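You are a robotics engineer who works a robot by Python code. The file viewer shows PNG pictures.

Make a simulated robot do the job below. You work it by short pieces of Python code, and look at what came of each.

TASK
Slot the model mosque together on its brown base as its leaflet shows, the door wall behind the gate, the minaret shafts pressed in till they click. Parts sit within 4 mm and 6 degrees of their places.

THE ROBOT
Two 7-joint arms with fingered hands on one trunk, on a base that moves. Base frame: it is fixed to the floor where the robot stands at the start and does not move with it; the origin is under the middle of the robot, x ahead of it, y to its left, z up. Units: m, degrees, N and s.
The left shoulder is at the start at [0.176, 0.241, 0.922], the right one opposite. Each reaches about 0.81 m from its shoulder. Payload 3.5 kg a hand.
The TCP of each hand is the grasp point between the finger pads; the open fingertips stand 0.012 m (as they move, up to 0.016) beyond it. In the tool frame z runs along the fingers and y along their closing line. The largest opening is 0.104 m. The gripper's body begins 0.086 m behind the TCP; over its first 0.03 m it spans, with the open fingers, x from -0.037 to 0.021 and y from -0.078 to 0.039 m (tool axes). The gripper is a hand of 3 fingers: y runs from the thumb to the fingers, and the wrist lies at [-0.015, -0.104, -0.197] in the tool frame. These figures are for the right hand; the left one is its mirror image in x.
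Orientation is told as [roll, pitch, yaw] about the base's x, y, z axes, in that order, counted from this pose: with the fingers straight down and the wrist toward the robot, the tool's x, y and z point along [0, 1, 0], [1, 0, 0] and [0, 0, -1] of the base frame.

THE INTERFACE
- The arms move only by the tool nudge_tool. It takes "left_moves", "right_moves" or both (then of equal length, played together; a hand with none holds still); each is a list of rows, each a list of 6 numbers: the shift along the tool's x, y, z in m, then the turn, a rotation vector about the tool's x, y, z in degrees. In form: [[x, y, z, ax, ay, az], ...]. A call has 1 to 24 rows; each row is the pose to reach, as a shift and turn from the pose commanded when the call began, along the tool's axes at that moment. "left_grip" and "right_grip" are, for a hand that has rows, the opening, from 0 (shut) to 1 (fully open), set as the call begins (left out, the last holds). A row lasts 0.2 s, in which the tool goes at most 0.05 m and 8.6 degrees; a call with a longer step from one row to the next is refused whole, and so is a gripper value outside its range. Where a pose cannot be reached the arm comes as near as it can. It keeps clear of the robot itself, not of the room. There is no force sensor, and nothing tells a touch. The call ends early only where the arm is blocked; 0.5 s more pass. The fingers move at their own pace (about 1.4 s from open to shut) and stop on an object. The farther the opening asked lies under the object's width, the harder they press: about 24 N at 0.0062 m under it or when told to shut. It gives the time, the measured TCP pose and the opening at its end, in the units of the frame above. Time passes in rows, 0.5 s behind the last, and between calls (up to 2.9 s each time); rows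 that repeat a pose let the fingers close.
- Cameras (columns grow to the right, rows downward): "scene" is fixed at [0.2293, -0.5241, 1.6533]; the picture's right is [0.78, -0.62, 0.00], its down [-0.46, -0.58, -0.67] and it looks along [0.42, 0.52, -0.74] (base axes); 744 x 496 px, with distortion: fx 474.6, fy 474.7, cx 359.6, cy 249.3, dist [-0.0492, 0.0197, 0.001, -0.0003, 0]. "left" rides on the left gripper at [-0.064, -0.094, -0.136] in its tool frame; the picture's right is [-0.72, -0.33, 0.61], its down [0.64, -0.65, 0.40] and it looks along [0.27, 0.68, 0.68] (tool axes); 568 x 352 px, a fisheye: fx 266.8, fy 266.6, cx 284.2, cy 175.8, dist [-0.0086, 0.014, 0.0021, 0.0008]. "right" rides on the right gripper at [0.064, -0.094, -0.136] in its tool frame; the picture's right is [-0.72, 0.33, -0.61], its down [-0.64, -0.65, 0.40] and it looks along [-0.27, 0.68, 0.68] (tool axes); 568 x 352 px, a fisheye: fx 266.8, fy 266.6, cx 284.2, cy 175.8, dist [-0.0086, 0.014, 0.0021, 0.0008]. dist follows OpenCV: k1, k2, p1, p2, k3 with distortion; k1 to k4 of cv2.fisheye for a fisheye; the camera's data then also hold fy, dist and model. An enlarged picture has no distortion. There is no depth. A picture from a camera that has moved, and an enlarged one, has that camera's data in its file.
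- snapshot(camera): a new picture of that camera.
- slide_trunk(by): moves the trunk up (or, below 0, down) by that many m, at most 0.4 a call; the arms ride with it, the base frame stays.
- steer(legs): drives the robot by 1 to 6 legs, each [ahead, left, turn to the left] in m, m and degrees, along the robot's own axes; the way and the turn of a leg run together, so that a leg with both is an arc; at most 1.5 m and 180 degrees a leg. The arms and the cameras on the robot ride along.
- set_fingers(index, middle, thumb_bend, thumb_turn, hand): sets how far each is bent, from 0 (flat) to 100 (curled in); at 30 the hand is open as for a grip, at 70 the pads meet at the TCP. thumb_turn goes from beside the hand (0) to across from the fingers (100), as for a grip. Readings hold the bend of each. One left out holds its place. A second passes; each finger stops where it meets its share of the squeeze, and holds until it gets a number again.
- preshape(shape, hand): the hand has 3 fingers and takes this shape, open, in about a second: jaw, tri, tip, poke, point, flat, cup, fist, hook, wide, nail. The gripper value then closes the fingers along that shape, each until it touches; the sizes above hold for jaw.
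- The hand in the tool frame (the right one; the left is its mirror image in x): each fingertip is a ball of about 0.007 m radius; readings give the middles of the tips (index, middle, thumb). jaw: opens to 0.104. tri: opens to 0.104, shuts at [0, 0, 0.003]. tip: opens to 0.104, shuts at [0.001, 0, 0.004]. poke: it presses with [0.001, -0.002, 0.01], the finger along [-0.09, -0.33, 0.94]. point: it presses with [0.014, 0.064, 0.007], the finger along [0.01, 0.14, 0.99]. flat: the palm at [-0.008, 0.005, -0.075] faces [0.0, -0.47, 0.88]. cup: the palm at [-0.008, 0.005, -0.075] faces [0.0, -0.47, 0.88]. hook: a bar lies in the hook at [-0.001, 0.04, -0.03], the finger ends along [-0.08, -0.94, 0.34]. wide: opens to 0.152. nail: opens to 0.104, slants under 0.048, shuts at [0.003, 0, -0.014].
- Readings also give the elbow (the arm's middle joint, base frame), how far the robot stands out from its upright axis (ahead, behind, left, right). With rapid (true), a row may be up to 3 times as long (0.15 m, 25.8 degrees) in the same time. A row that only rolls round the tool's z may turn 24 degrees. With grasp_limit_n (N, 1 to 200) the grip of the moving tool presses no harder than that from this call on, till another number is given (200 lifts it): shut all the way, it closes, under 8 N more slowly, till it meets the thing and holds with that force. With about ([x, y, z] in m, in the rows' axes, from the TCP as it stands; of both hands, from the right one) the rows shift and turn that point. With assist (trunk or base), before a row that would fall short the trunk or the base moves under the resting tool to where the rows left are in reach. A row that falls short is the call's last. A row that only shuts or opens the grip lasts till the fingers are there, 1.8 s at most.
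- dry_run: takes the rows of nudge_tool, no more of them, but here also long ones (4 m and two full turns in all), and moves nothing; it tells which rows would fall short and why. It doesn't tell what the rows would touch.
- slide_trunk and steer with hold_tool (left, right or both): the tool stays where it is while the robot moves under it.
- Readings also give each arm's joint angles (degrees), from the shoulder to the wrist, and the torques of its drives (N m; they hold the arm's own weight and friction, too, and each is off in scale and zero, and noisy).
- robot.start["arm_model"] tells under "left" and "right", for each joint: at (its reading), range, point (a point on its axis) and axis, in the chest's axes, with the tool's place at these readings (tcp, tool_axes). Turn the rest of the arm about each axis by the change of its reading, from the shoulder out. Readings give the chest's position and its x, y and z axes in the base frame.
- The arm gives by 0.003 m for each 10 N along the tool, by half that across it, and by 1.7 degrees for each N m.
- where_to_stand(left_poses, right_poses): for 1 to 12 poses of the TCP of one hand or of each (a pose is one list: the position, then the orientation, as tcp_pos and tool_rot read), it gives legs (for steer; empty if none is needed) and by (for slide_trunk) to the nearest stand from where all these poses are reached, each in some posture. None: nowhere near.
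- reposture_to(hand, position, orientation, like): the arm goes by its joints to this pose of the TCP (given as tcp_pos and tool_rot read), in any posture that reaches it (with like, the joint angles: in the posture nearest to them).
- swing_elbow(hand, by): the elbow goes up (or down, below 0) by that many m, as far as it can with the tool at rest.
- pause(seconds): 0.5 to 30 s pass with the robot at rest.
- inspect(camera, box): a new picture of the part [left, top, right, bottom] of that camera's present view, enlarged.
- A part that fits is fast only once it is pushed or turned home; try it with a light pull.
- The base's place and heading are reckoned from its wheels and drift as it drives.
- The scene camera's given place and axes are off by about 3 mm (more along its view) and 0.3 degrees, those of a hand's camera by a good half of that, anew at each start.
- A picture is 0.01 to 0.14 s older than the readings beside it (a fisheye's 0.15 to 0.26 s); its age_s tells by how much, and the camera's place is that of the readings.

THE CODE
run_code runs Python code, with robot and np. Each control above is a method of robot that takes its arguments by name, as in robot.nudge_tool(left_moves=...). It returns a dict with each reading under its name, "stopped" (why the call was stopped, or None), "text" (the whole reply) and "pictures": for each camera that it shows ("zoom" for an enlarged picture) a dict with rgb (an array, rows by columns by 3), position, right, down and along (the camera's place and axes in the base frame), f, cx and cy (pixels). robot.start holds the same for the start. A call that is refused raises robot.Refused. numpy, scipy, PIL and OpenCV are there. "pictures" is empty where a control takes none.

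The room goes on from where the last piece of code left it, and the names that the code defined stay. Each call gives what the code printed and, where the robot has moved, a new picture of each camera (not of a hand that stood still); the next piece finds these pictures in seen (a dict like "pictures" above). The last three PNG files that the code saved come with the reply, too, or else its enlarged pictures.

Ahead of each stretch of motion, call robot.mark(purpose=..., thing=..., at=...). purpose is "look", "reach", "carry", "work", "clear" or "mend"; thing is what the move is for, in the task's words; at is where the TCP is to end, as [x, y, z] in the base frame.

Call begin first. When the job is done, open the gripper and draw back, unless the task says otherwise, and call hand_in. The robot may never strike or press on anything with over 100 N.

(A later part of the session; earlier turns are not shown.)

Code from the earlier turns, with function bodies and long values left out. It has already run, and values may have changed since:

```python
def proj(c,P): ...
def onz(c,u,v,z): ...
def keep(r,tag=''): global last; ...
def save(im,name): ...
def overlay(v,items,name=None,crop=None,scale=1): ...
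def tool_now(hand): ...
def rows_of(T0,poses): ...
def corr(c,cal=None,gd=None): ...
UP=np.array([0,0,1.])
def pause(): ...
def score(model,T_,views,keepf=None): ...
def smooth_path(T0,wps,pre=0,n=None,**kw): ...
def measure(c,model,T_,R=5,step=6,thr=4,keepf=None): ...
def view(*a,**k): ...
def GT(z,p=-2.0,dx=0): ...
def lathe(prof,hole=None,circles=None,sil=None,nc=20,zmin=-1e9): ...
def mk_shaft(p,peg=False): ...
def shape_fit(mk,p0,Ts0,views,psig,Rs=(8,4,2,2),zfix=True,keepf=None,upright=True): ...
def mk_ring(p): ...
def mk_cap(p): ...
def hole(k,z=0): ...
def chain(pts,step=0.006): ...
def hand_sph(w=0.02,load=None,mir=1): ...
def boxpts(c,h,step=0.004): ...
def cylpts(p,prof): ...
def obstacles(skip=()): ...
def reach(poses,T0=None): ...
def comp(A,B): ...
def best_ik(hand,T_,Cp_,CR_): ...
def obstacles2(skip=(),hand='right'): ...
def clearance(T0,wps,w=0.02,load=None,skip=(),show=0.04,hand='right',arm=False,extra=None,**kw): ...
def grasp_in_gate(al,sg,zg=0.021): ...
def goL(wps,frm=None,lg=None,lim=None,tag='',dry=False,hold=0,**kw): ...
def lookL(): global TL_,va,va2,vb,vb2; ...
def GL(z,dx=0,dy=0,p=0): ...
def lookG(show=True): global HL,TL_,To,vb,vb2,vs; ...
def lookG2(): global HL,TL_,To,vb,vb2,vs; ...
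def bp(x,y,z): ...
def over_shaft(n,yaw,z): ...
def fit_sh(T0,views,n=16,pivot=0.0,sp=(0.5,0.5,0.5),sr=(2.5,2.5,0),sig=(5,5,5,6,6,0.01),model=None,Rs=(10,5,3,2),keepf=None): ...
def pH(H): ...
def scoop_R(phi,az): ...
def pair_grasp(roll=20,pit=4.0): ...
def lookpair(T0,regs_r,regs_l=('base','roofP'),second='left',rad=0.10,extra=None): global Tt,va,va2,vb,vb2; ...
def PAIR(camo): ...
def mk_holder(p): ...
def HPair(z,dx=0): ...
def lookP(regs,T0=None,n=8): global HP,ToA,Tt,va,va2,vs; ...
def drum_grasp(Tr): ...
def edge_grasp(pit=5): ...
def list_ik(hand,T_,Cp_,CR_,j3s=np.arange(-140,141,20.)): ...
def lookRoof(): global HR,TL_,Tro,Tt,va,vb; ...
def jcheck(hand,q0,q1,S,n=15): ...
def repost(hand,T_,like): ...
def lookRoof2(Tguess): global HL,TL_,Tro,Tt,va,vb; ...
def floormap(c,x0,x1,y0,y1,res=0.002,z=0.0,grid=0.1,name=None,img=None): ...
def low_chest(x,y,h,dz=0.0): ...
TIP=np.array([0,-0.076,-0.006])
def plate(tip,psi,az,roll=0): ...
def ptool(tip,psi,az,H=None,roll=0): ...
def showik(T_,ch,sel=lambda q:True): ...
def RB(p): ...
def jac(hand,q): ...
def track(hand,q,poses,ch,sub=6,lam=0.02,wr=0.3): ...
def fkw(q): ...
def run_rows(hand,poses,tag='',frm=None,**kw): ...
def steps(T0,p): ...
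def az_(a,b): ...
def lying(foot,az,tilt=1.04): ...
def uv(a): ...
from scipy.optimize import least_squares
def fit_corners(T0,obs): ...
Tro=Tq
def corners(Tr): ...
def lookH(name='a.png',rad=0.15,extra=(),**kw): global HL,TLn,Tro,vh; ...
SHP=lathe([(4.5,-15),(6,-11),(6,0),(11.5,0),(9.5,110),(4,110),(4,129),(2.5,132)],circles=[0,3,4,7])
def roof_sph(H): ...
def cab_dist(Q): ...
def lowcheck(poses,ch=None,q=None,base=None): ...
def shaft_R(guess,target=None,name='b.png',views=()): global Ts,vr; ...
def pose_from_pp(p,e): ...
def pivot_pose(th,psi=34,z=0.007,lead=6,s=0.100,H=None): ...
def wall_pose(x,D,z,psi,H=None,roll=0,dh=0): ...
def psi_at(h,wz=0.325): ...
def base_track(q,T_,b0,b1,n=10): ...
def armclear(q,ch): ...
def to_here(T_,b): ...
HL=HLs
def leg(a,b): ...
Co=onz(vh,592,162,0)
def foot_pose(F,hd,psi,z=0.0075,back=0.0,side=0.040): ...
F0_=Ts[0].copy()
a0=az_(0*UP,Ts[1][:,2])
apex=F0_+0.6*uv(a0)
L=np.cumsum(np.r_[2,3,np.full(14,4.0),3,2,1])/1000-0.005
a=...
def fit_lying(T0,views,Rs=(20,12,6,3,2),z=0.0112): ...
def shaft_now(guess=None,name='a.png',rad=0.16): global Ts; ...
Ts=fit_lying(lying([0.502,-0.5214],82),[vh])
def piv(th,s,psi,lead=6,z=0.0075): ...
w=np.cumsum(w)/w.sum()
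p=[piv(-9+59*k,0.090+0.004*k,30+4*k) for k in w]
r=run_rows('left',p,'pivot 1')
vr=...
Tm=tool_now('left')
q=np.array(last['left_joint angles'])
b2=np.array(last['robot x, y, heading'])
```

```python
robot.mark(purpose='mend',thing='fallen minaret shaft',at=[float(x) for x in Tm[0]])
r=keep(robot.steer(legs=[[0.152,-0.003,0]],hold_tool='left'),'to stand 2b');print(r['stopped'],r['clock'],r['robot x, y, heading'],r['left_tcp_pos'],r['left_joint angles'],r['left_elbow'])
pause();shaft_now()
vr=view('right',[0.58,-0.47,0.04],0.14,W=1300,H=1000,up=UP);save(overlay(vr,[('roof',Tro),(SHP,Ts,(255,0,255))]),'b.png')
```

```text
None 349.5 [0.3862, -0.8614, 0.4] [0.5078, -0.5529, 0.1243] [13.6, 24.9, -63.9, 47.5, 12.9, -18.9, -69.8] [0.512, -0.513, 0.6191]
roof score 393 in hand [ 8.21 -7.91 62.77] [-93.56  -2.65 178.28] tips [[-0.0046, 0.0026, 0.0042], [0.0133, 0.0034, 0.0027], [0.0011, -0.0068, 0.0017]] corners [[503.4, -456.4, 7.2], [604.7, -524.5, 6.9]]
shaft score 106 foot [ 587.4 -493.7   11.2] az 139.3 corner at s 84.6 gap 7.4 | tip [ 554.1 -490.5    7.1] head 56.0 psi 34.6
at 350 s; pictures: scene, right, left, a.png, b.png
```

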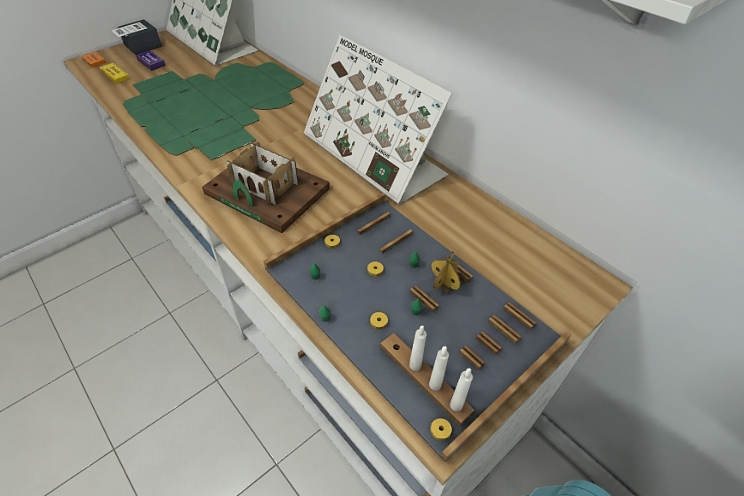

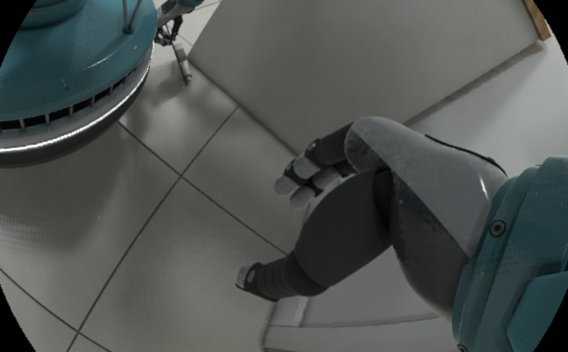

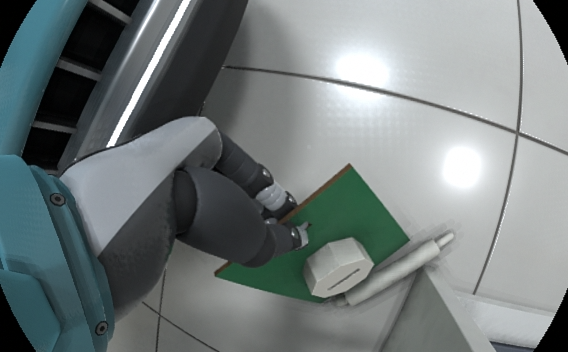

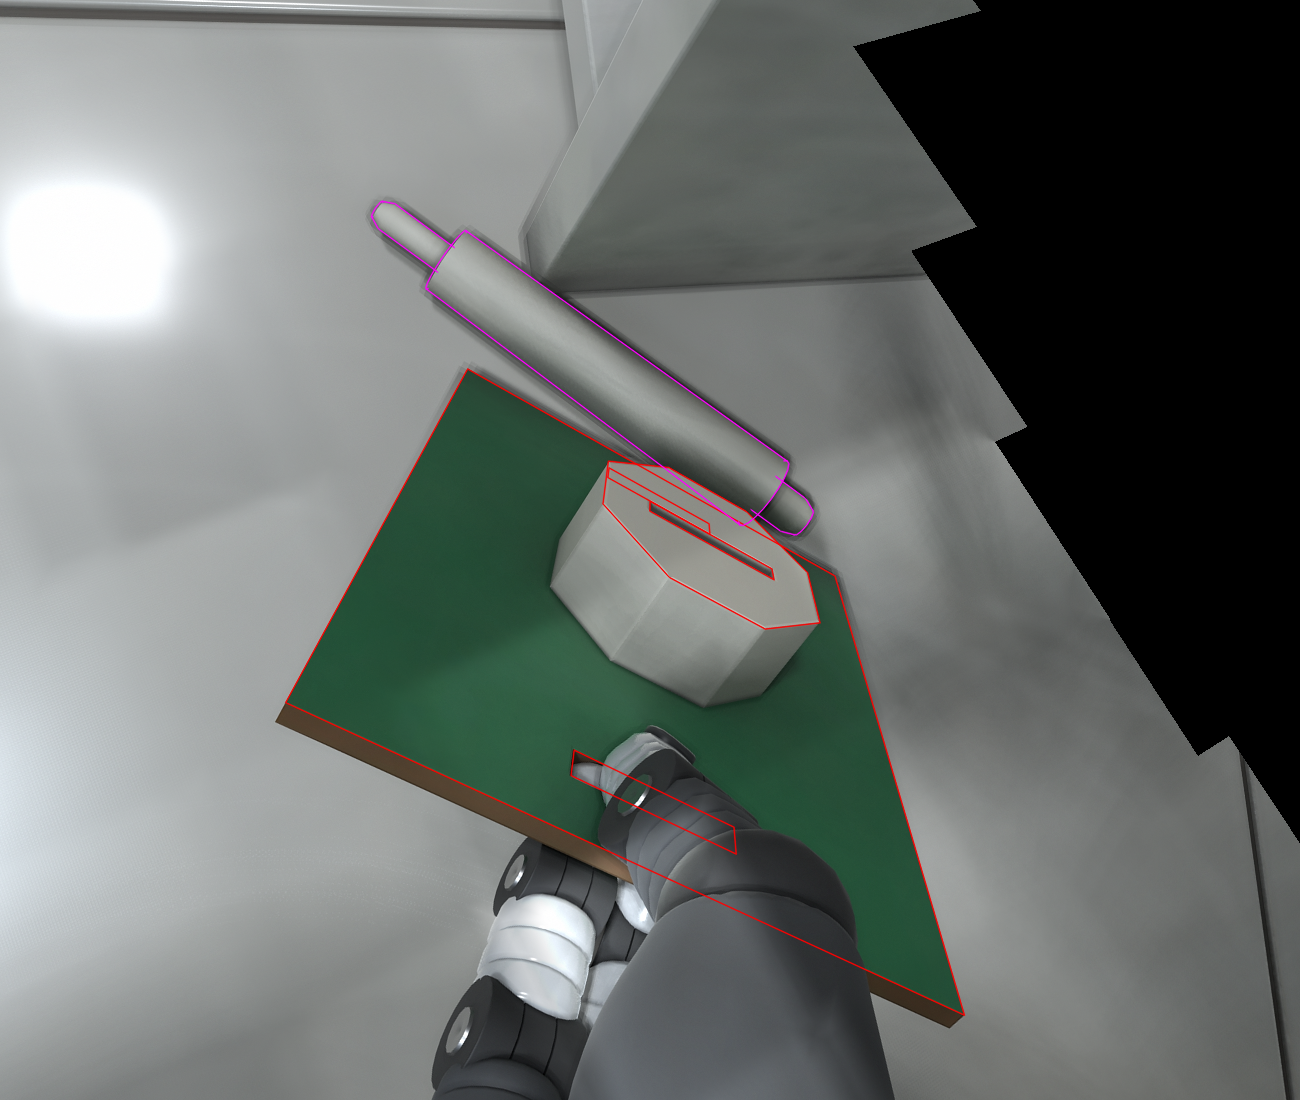

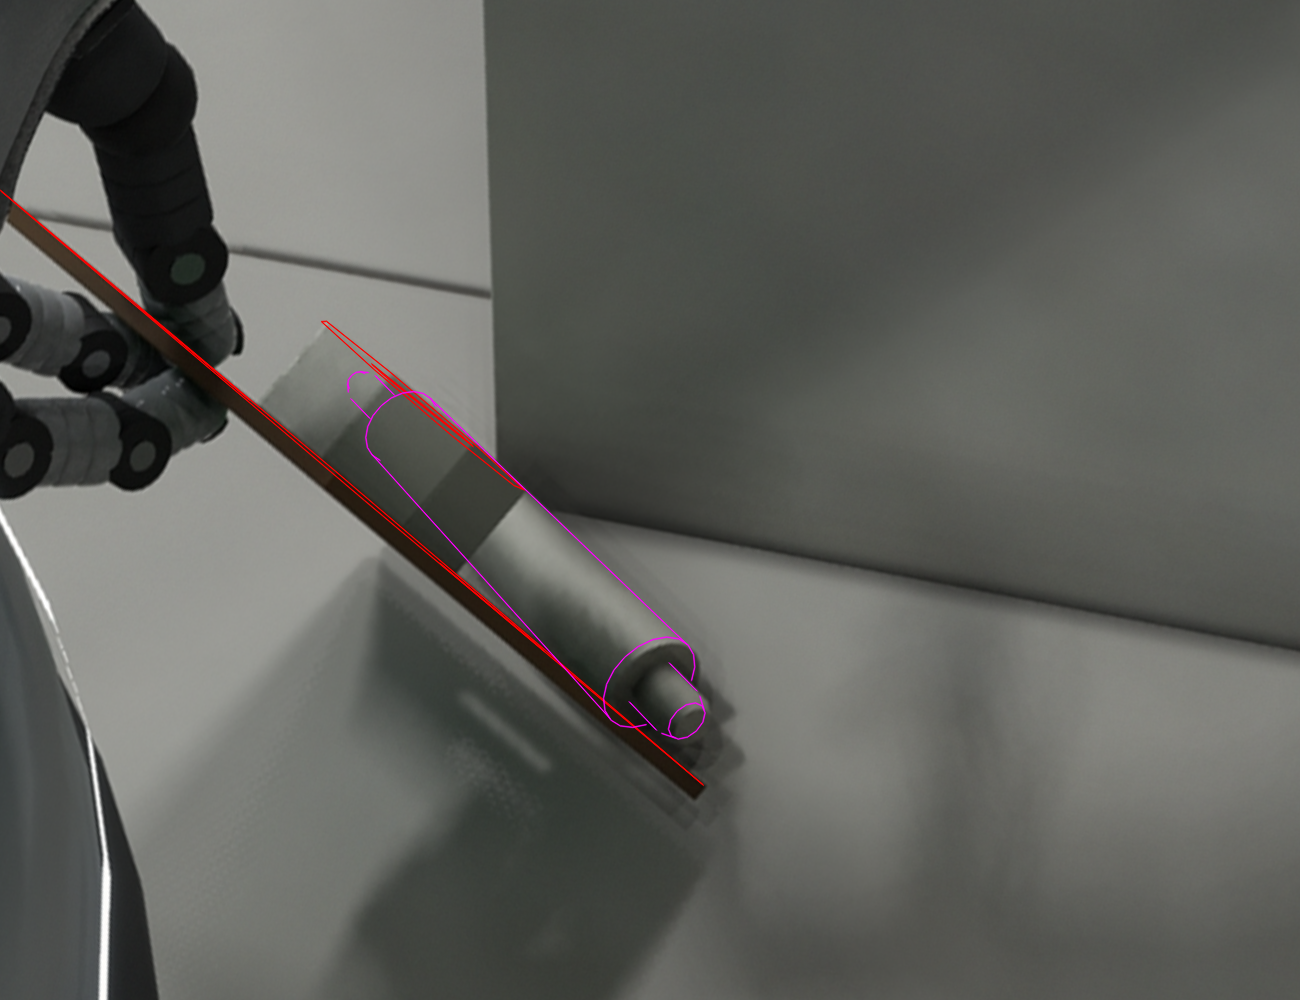

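```python
def isect(a,b,c,d):
    l=np.cross(np.cross([*a,1],[*b,1]),np.cross([*c,1],[*d,1]));return l[:2]/l[2]
px=isect((570,291),(925,274),(547,273),(715,0));CoL=onz(vh,*px,0);print(px,CoL,az_(CoL,onz(vh,925,274,0)))
px=isect((570,513),(1299,651),(484,0),(497,460));CoR=onz(vr,*px,0);print(px,CoR,az_(CoR,onz(vr,1299,651,0)))
Co=CoL.copy();ROOMA=0.8
w=np.minimum(np.minimum(np.arange(1,21),np.arange(20,0,-1))/2.5,1.0);w=np.cumsum(w)/w.sum()
def piv(th,s,psi,lead=6,z=0.0075,side=0.04):
    F=Co-0.0100*uv(th)-s*uv(90+th);return foot_pose(F,th+lead,psi,z,side=side)
p=[piv(50+39*k,0.088+0.004*k,34.6+6*k,lead=6-3*k,z=0.007-0.001*k,side=0.035+0.005*k) for k in w];Tm=tool_now('left');print(steps(Tm,p),np.round((p[0][0]-Tm[0])*1000,1));lowcheck(p)
robot.mark(purpose='mend',thing='fallen minaret shaft',at=[float(x) for x in p[-1][0]])
r=run_rows('left',p,'pivot 2')
if r is not None:
    pause();shaft_now(lying((Co-0.0105*uv(89)-0.083*uv(179))[:2],178))
    vr=view('right',[0.60,-0.46,0.03],0.10,W=1300,H=1000,up=UP);save(overlay(vr,[('roof',Tro),(SHP,Ts,(255,0,255))]),'b.png')
```

```text
[534.8884 292.6814] [ 0.5302 -0.4312  0.    ] 0.4606739196069875
[498.1132 499.3918] [ 0.5314 -0.4322  0.    ] 0.46899055213038365
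(np.float64(0.0042929187309021215), np.float64(1.983506916069445)) [-0.2  0.2 -0.3]
{'hand': 78, 'roof': 26, 'fore': 33, 'upper': 28, 'base': 80, 'stretch': 567, 'floor': 6} q end [ 20  18 -49  39  20 -23 -55] min|j6| 18 err 0.0
left t 354.4 stopped None at [ 581.  -548.5  113.1] [ -3.9   36.99 -90.24] err [ 0.8  1.4 -0.2] q [20.0, 18.1, -49.2, 39.6, 19.7, -23.6, -55.1] elbow [0.5466, -0.5454, 0.6062]
roof score 334 in hand [ 8.29 -6.56 62.85] [ -92.94   -2.65 -174.77] tips [[-0.0062, 0.0028, 0.0043], [0.0081, 0.0052, 0.0028], [0.0006, -0.0068, 0.0031]] corners [[522.4, -457.5, 8.5], [643.8, -465.4, -0.3]]
shaft score 107 foot [ 607.9 -448.2   11.2] az 172.8 corner at s 79.2 gap 7.1 | tip [ 583.1 -461.4    4.1] head 82.9 psi 39.3
at 355 s; pictures: scene, left, a.png, b.png
```

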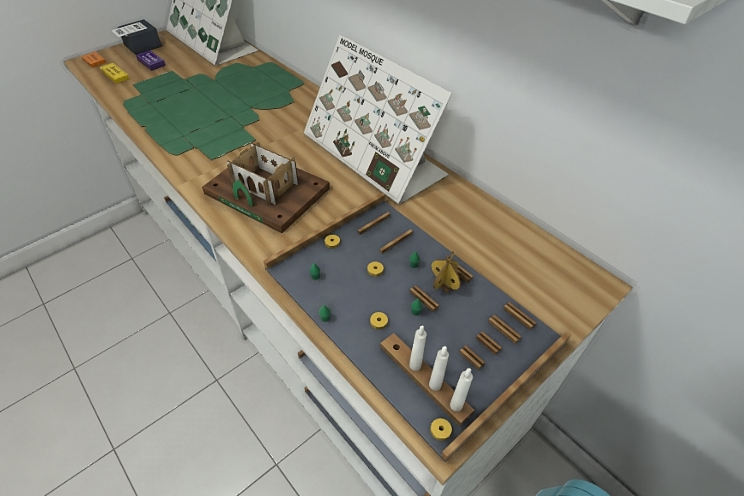

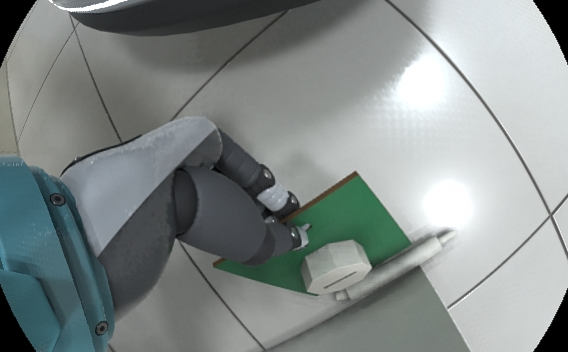

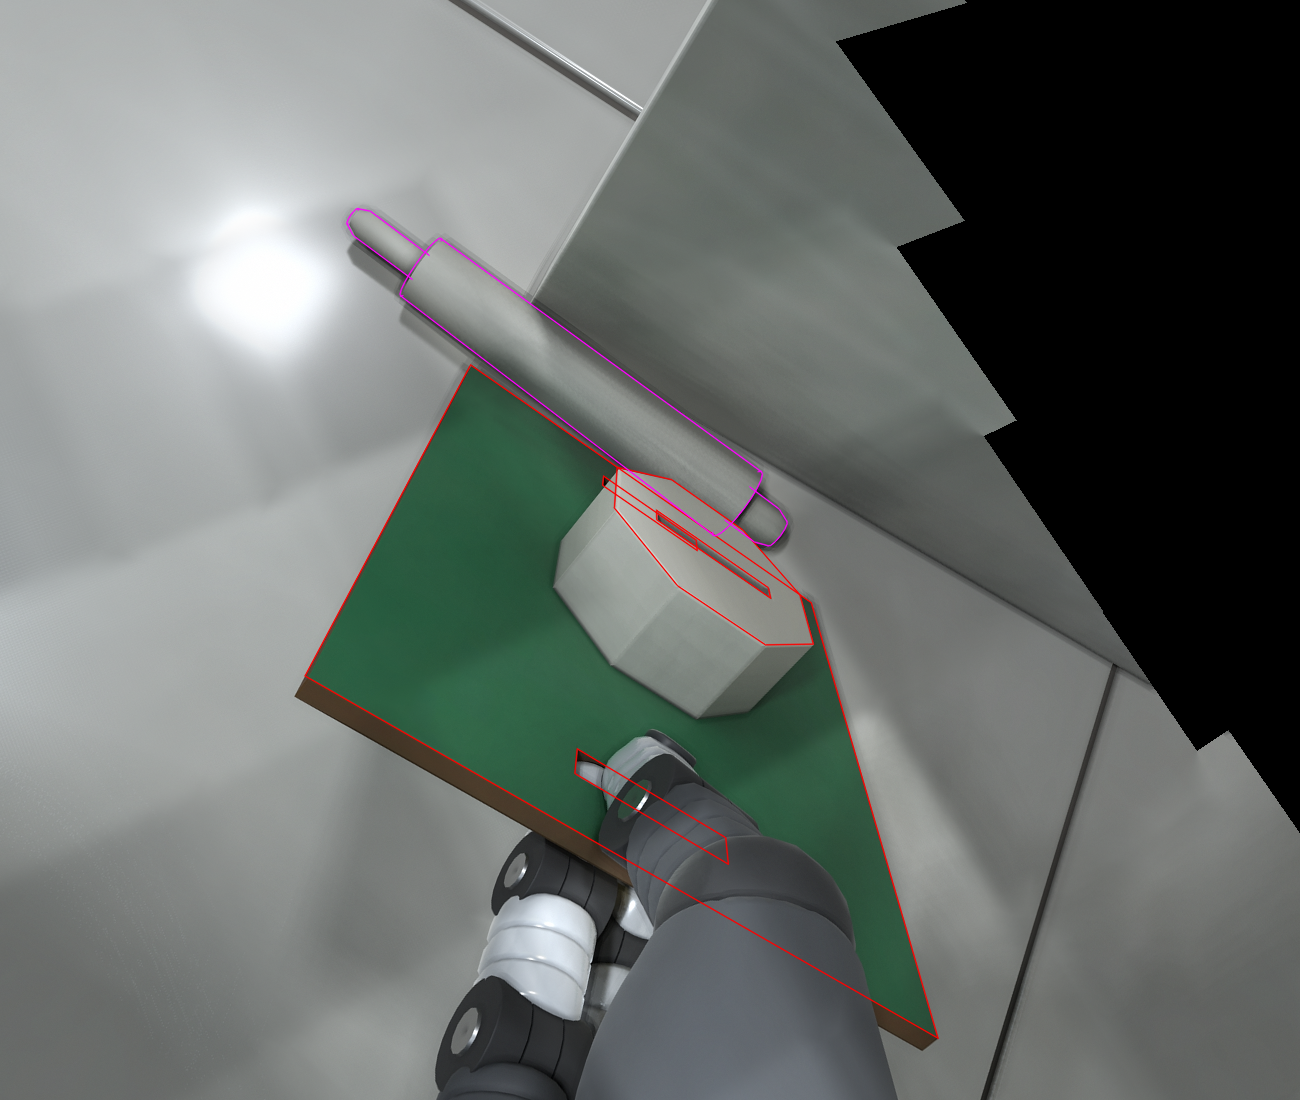

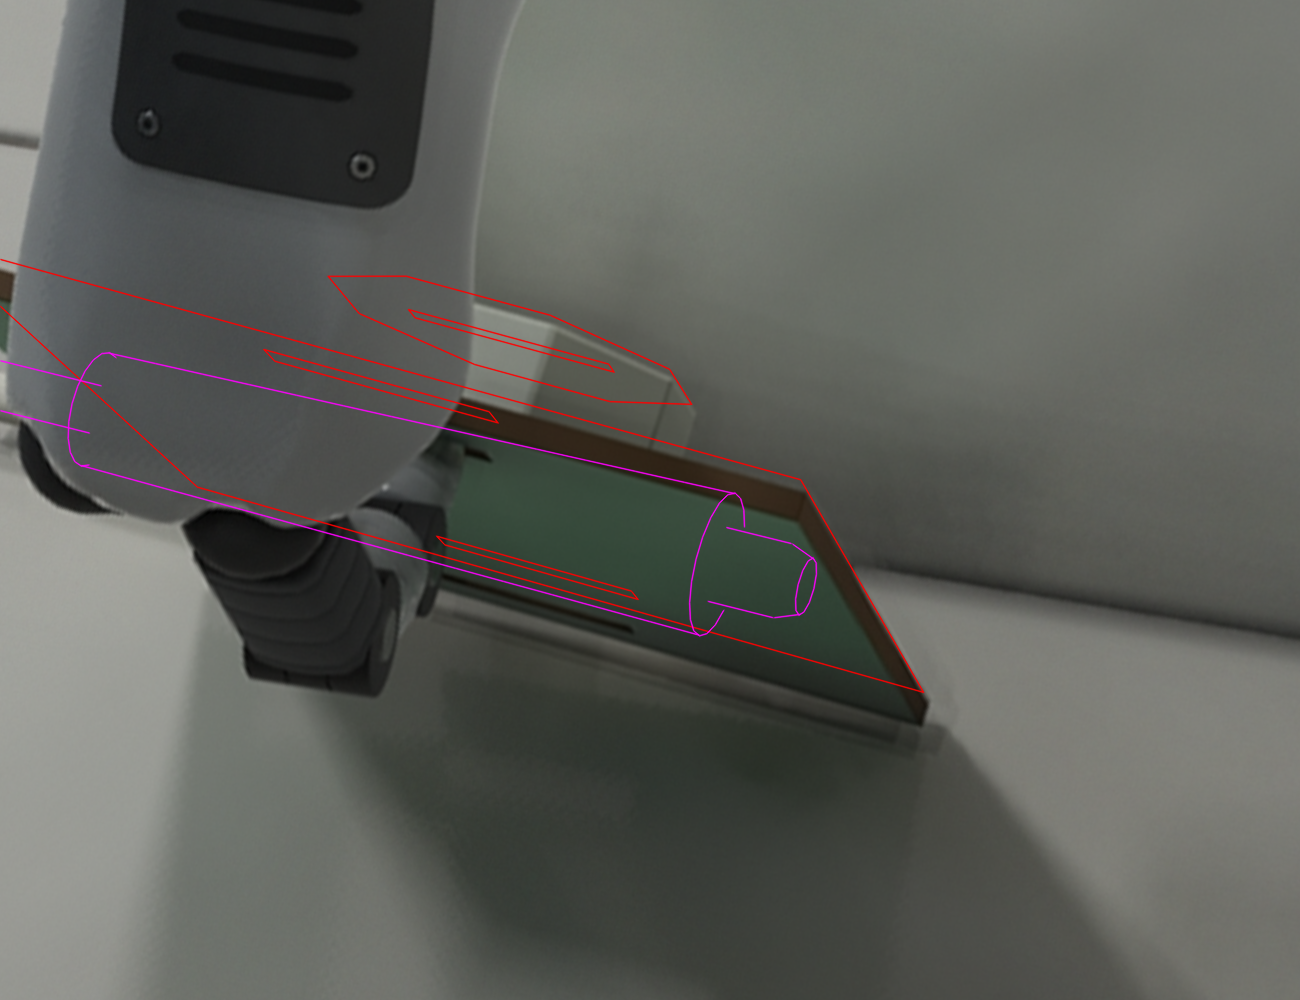

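```python
print('panel line',onz(vh,760,460,0),onz(vh,1150,688,0));px=isect((760,460),(1150,688),(533,299),(712,0));print(onz(vh,*px,0))
Tm=tool_now('left')
p=[(Tm[0]+np.array(d)/1000,Tm[1]) for d in [(0,-1,1),(0,-2.5,2.5),(-2,-4,4),(-6,-5,5),(-11,-5,5),(-15,-5,5),(-18,-5,5)]]
robot.mark(purpose='mend',thing='fallen minaret shaft',at=[float(x) for x in p[-1][0]])
r=run_rows('left',p,'centre the roof')
if r is not None:
    pause();shaft_now()
```

```text
panel line [ 0.6143 -0.4287  0.    ] [ 0.7751 -0.4272  0.    ]
[ 0.5308 -0.4295  0.    ]
left t 356.8 stopped None at [ 562.3 -554.7  118.4] [ -3.76  36.91 -90.27] err [-0.2 -1.2  0.4] q [16.5, 18.9, -47.8, 43.8, 14.7, -24.5, -51.4] elbow [0.5339, -0.5402, 0.6063]
roof score 383 in hand [ 8.48 -7.02 63.22] [-92.51  -3.41 179.45] tips [[-0.0062, 0.0028, 0.0043], [0.0118, 0.003, 0.0031], [-0.0003, -0.007, 0.0031]] corners [[505.6, -467.7, 9.2], [627.6, -466.8, 9.3]]
shaft score 107 foot [ 608.5 -448.6   11.2] az 173.3 corner at s 79.8 gap 8.1 | tip [ 566.6 -467.3    9.2] head 90.4 psi 39.5
at 357 s; pictures: scene, left, a.png
```

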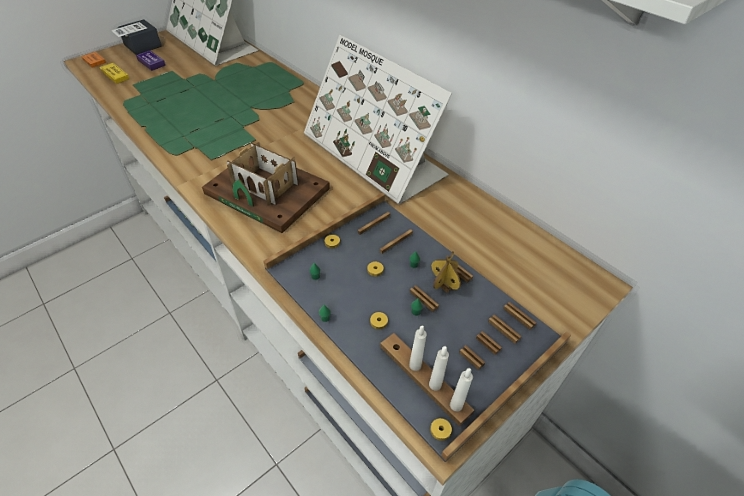

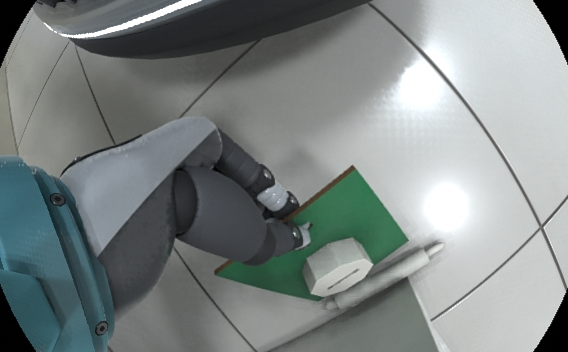

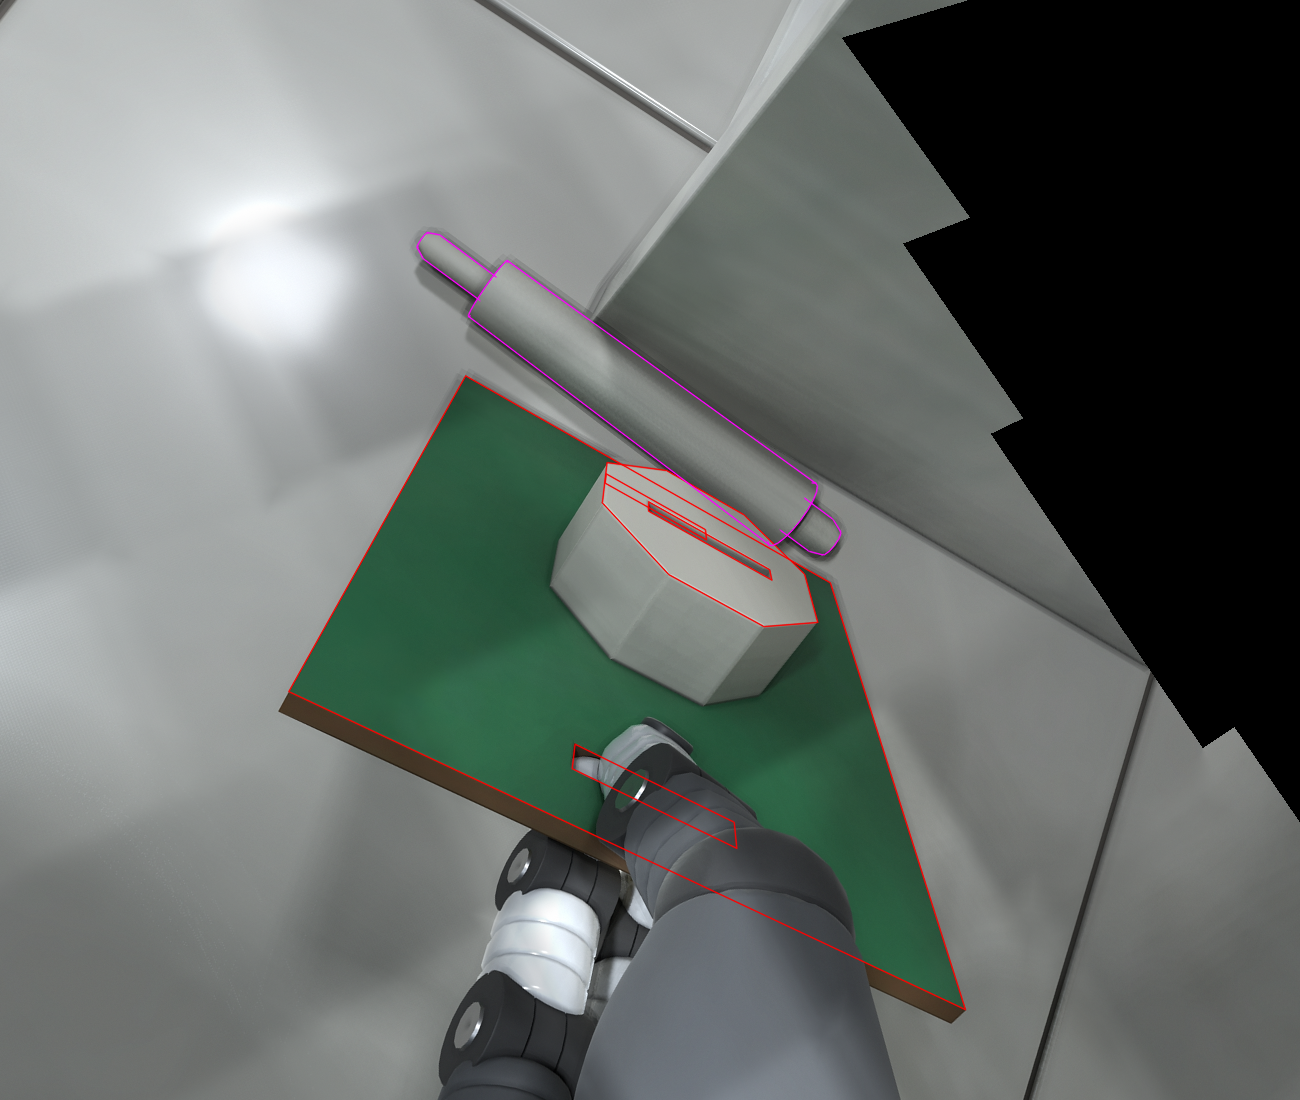

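```python
Co=np.array([0.5308,-0.4297,0.0]);ROOMA=0.55
def wall_state():
    ex,ey=uv(ROOMA),uv(ROOMA+90);c=corners(Tro)-Co
    print('roof corners x,D,z',[(round(k@ex*1000,1),round(-k@ey*1000,1),round(k[2]*1000,1)) for k in c],'psi',round(np.degrees(np.arcsin(Tro[1][2,2])),1))
def shaft_V(guess=None,name='a.png',rad=0.11):
    """shaft against the panel: unknown x, heights of both ends"""
    global Ts
    lookH(name=None,rad=rad);wall_state();c=corr(vh);ex,ey=uv(ROOMA),uv(ROOMA+90)
    def mk(x):
        f=Co+ex*x[0]-ey*x[3]+UP*x[1];z=-ex*0.11+ey*(x[3]-x[4])+UP*(x[2]-x[1]);z/=np.linalg.norm(z);y=np.cross(z,UP);y/=np.linalg.norm(y);return f,np.c_[np.cross(y,z),y,z]
    g=guess if guess is not None else [(Ts[0]-Co)@ex,Ts[0][2]];best=None
    for dx in (0,-0.01,0.01):
      for dz in (0,0.008,-0.008):
        x=np.array([g[0]+dx,g[1]+dz,g[1]+dz-0.001,0.0115,0.0095])
        for R in (24,12,6,3,2):
            P,q,N=measure(c,SHP,mk(x),R,keepf=None,thr=4)
            if len(P)<10: break
            def f(x):
                p,Rm=mk(x);return np.r_[np.sum((proj(c,p+P@Rm.T)-q)*N,1),(x[3]-0.0115)/0.0003,(x[4]-0.0095)/0.0003]
            x=least_squares(f,x,x_scale=.001,loss='cauchy',f_scale=max(0.6,R/4)).x
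        sc=score(SHP,mk(x),[vh])
        if best is None or sc>best[0]: best=(sc,x)
    Ts=mk(best[1]);a=Tro[1].T@(Ts[0]-Tro[0]);b=Tro[1].T@(Ts[0]+Ts[1][:,2]*0.11-Tro[0])
    print('shaft score',round(best[0]),'x,zf,zs,Df,Ds',np.round(best[1]*1000,1),'| on roof: foot',np.round(a*1000,1),'shoulder',np.round(b*1000,1))
    if name: save(overlay(vh,[('roof',Tro),(SHP,Ts,(255,0,255))]),name)
Tm=tool_now('left');H0=HL
p=smooth_path(Tm,[wall_pose(0.036,0.034,0.0035,44)],n=5,acc=0.01)
Ds=[31.5,29,27,25.5,24.5,23.7,23,22.3,21.6,21,20.4,19.8,19.2,18.6,18,17.5,17,17,17]
Xs=[0,0,0,2,7,12,8,2,-2,3,9,14,10,4,0,4,9,12,12]
p+=[wall_pose(0.036+x/1000,D/1000,0.0035,44) for x,D in zip(Xs,Ds)];print(len(p));lowcheck(p)
robot.mark(purpose='mend',thing='fallen minaret shaft',at=[float(x) for x in p[-1][0]])
r=run_rows('left',p,'wedge 1')
if r is not None:
    pause();shaft_V([0.082,0.014]);print(last['left_joint torques'])
    vr=view('right',[0.60,-0.45,0.03],0.08,W=1200,H=900,up=UP);save(overlay(vr,[('roof',Tro)]),'b.png')
```

```text
24
{'hand': 96, 'roof': 14, 'fore': 61, 'upper': 56, 'base': 81, 'stretch': 578, 'floor': 3} q end [ 22  12 -46  28   9 -20 -50] min|j6| 20 err 0.0001
left t 362.4 stopped None at [ 575.2 -543.   105.2] [ -3.69  41.16 -89.71] err [ 0.1 -0.9 -0.2] q [22.0, 12.7, -46.4, 29.3, 10.3, -21.2, -50.0] elbow [0.557, -0.5731, 0.5952]
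roof score 487 in hand [ 8.53 -4.52 63.3 ] [-89.77  -3.69 178.2 ] tips [[-0.0062, 0.0028, 0.0043], [0.0118, 0.003, 0.0031], [-0.0003, -0.007, 0.0031]] corners [[518.4, -454.1, -2.3], [640.3, -450.6, 0.2]]
roof corners x,D,z [(np.float64(-12.6), np.float64(24.3), np.float64(-2.3)), (np.float64(109.3), np.float64(21.9), np.float64(0.2))] psi 41.0
shaft score 184 x,zf,zs,Df,Ds [77.2 12.9  7.5 11.1  9.1] | on roof: foot [-29.3 -73.5  11.5] shoulder [ 80.5 -78.5  12.5]
[-0.38, 1.63, -0.27, 0.65, -0.04, -0.28, -0.03]
at 363 s; pictures: scene, left, a.png, b.png
```

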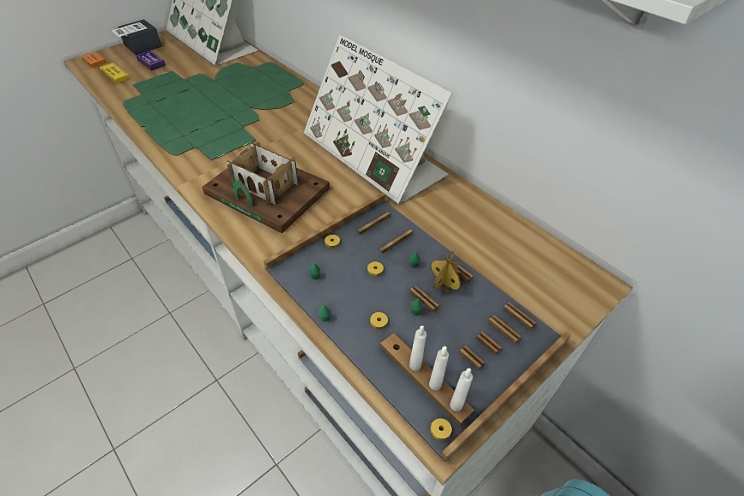

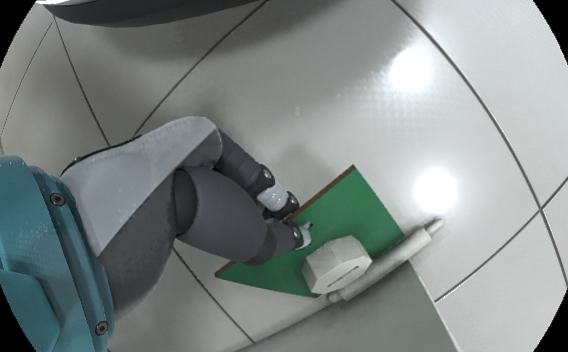

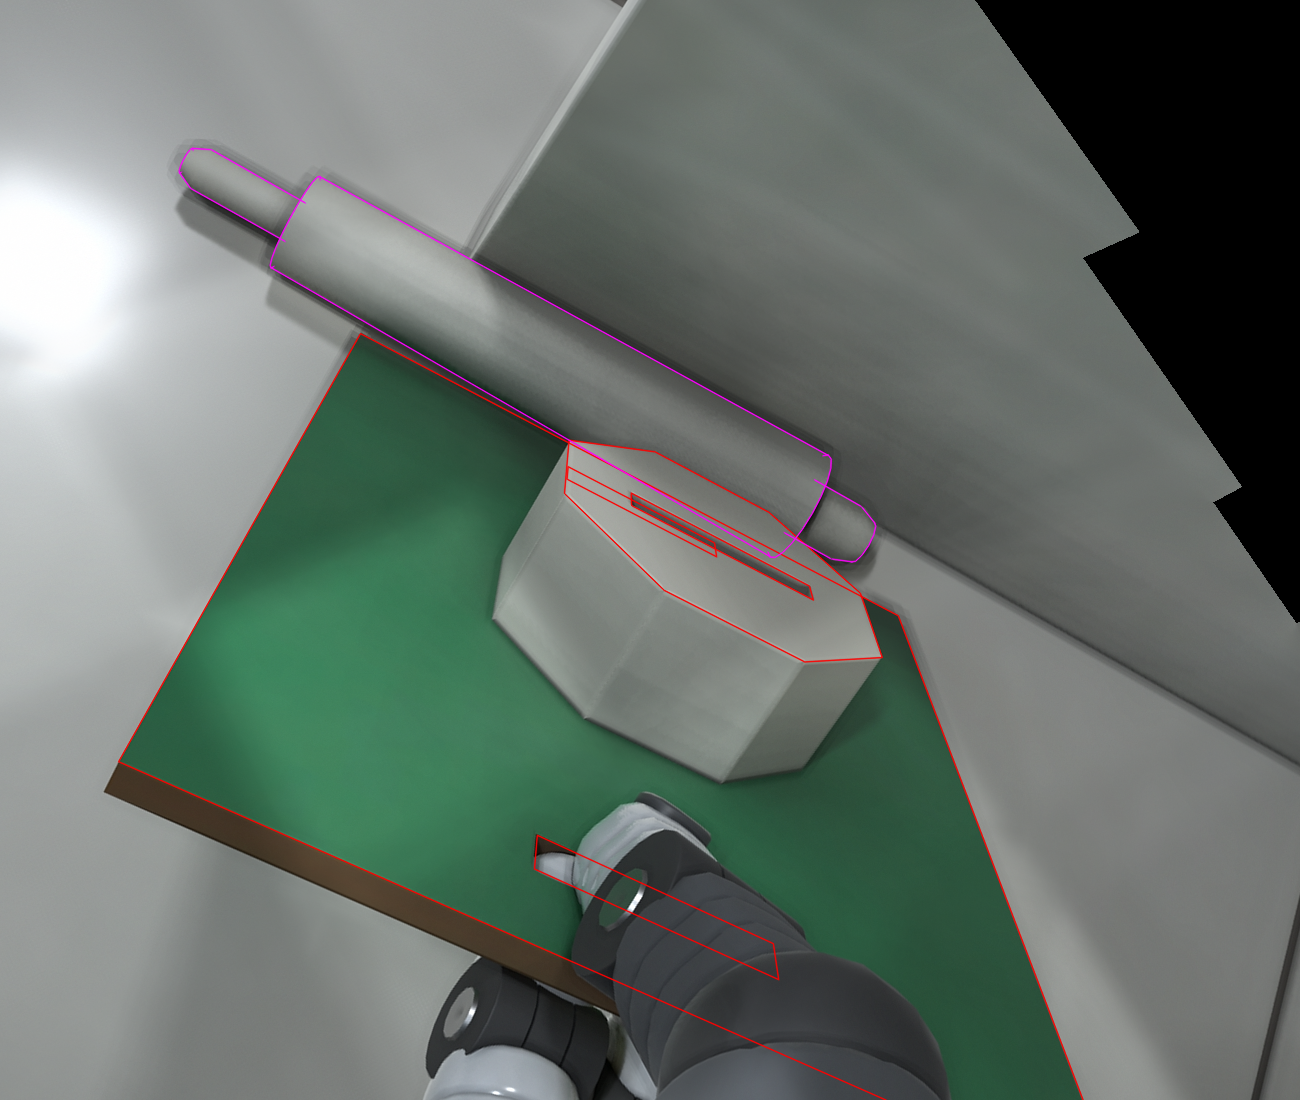

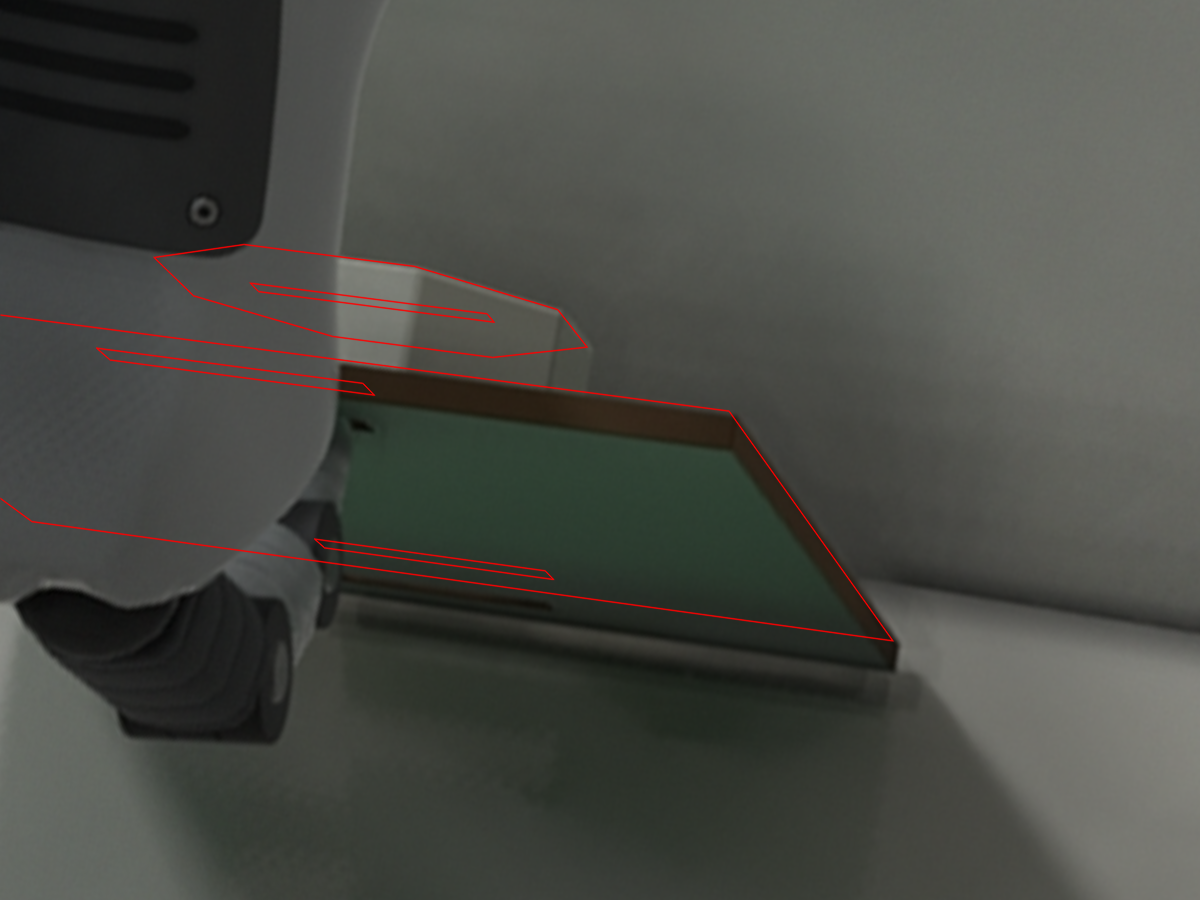

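```python
def wall_rows(seq,H,tag,cmd_prev=None):
    """seq of (x,D,z,psi[,roll]) in mm / deg; rows are relative to the last commanded pose"""
    global CMDL
    p=[wall_pose(s[0]/1000,s[1]/1000,s[2]/1000,s[3],H=H,roll=s[4] if len(s)>4 else 0) for s in seq]
    Tm=tool_now('left');print('cmd-meas',np.round((CMDL[0]-Tm[0])*1000,1),'steps',np.round(steps(CMDL,p),4));lowcheck(p)
    robot.mark(purpose='mend',thing='fallen minaret shaft',at=[float(x) for x in p[-1][0]])
    r=run_rows('left',p,tag,frm=CMDL)
    if r is not None: CMDL=p[-1]
    return r
CMDL=p[-1]
Xs=[46,40,32,26,24,28,35,40,38,31,24,22,27,34,39,37,30,24,23,27,32,34,33,33]
Ds=np.r_[17,np.linspace(16.5,6,21),6,6];Zs=np.r_[4.2,np.full(23,5.0)]
r=wall_rows([(x,D,z,44) for x,D,z in zip(Xs,Ds,Zs)],H0,'wedge 2')
if r is not None:
    pause();shaft_V([0.078,0.02]);print(last['left_joint torques'])
    vr=view('right',[0.59,-0.45,0.03],0.08,W=1200,H=900,up=UP);save(overlay(vr,[('roof',Tro)]),'b.png')
```

```text
cmd-meas [-0.1  1.   0.2] steps [0.008 0.   ]
{'hand': 85, 'roof': 7, 'fore': 81, 'upper': 76, 'base': 94, 'stretch': 577, 'floor': -1} q end [ 20  14 -46  30   9 -20 -49] min|j6| 19 err 0.0001
left t 367.8 stopped None at [ 561.8 -530.3  107.8] [ -3.71  41.1  -89.79] err [1.8 1.  0.9] q [19.8, 14.6, -46.3, 31.3, 9.8, -20.3, -49.3] elbow [0.5479, -0.5613, 0.6012]
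roof score 419 in hand [ 6.84 -3.17 63.54] [-88.82  -2.25 180.  ] tips [[-0.0062, 0.0028, 0.0043], [0.0095, 0.0037, 0.0034], [-0.0003, -0.007, 0.0031]] corners [[501.2, -443.0, 0.8], [623.1, -440.5, -1.6]]
roof corners x,D,z [(np.float64(-29.8), np.float64(13.0), np.float64(0.8)), (np.float64(92.2), np.float64(11.7), np.float64(-1.6))] psi 39.9
shaft score 185 x,zf,zs,Df,Ds [75.7 23.4 18.   9.9  7.8] | on roof: foot [-44.1 -58.4  11.3] shoulder [ 65.6 -66.2   9. ]
[-0.62, 2.23, -0.29, 0.23, -0.07, -0.33, -0.06]
at 368 s; pictures: scene, left, a.png, b.png
```

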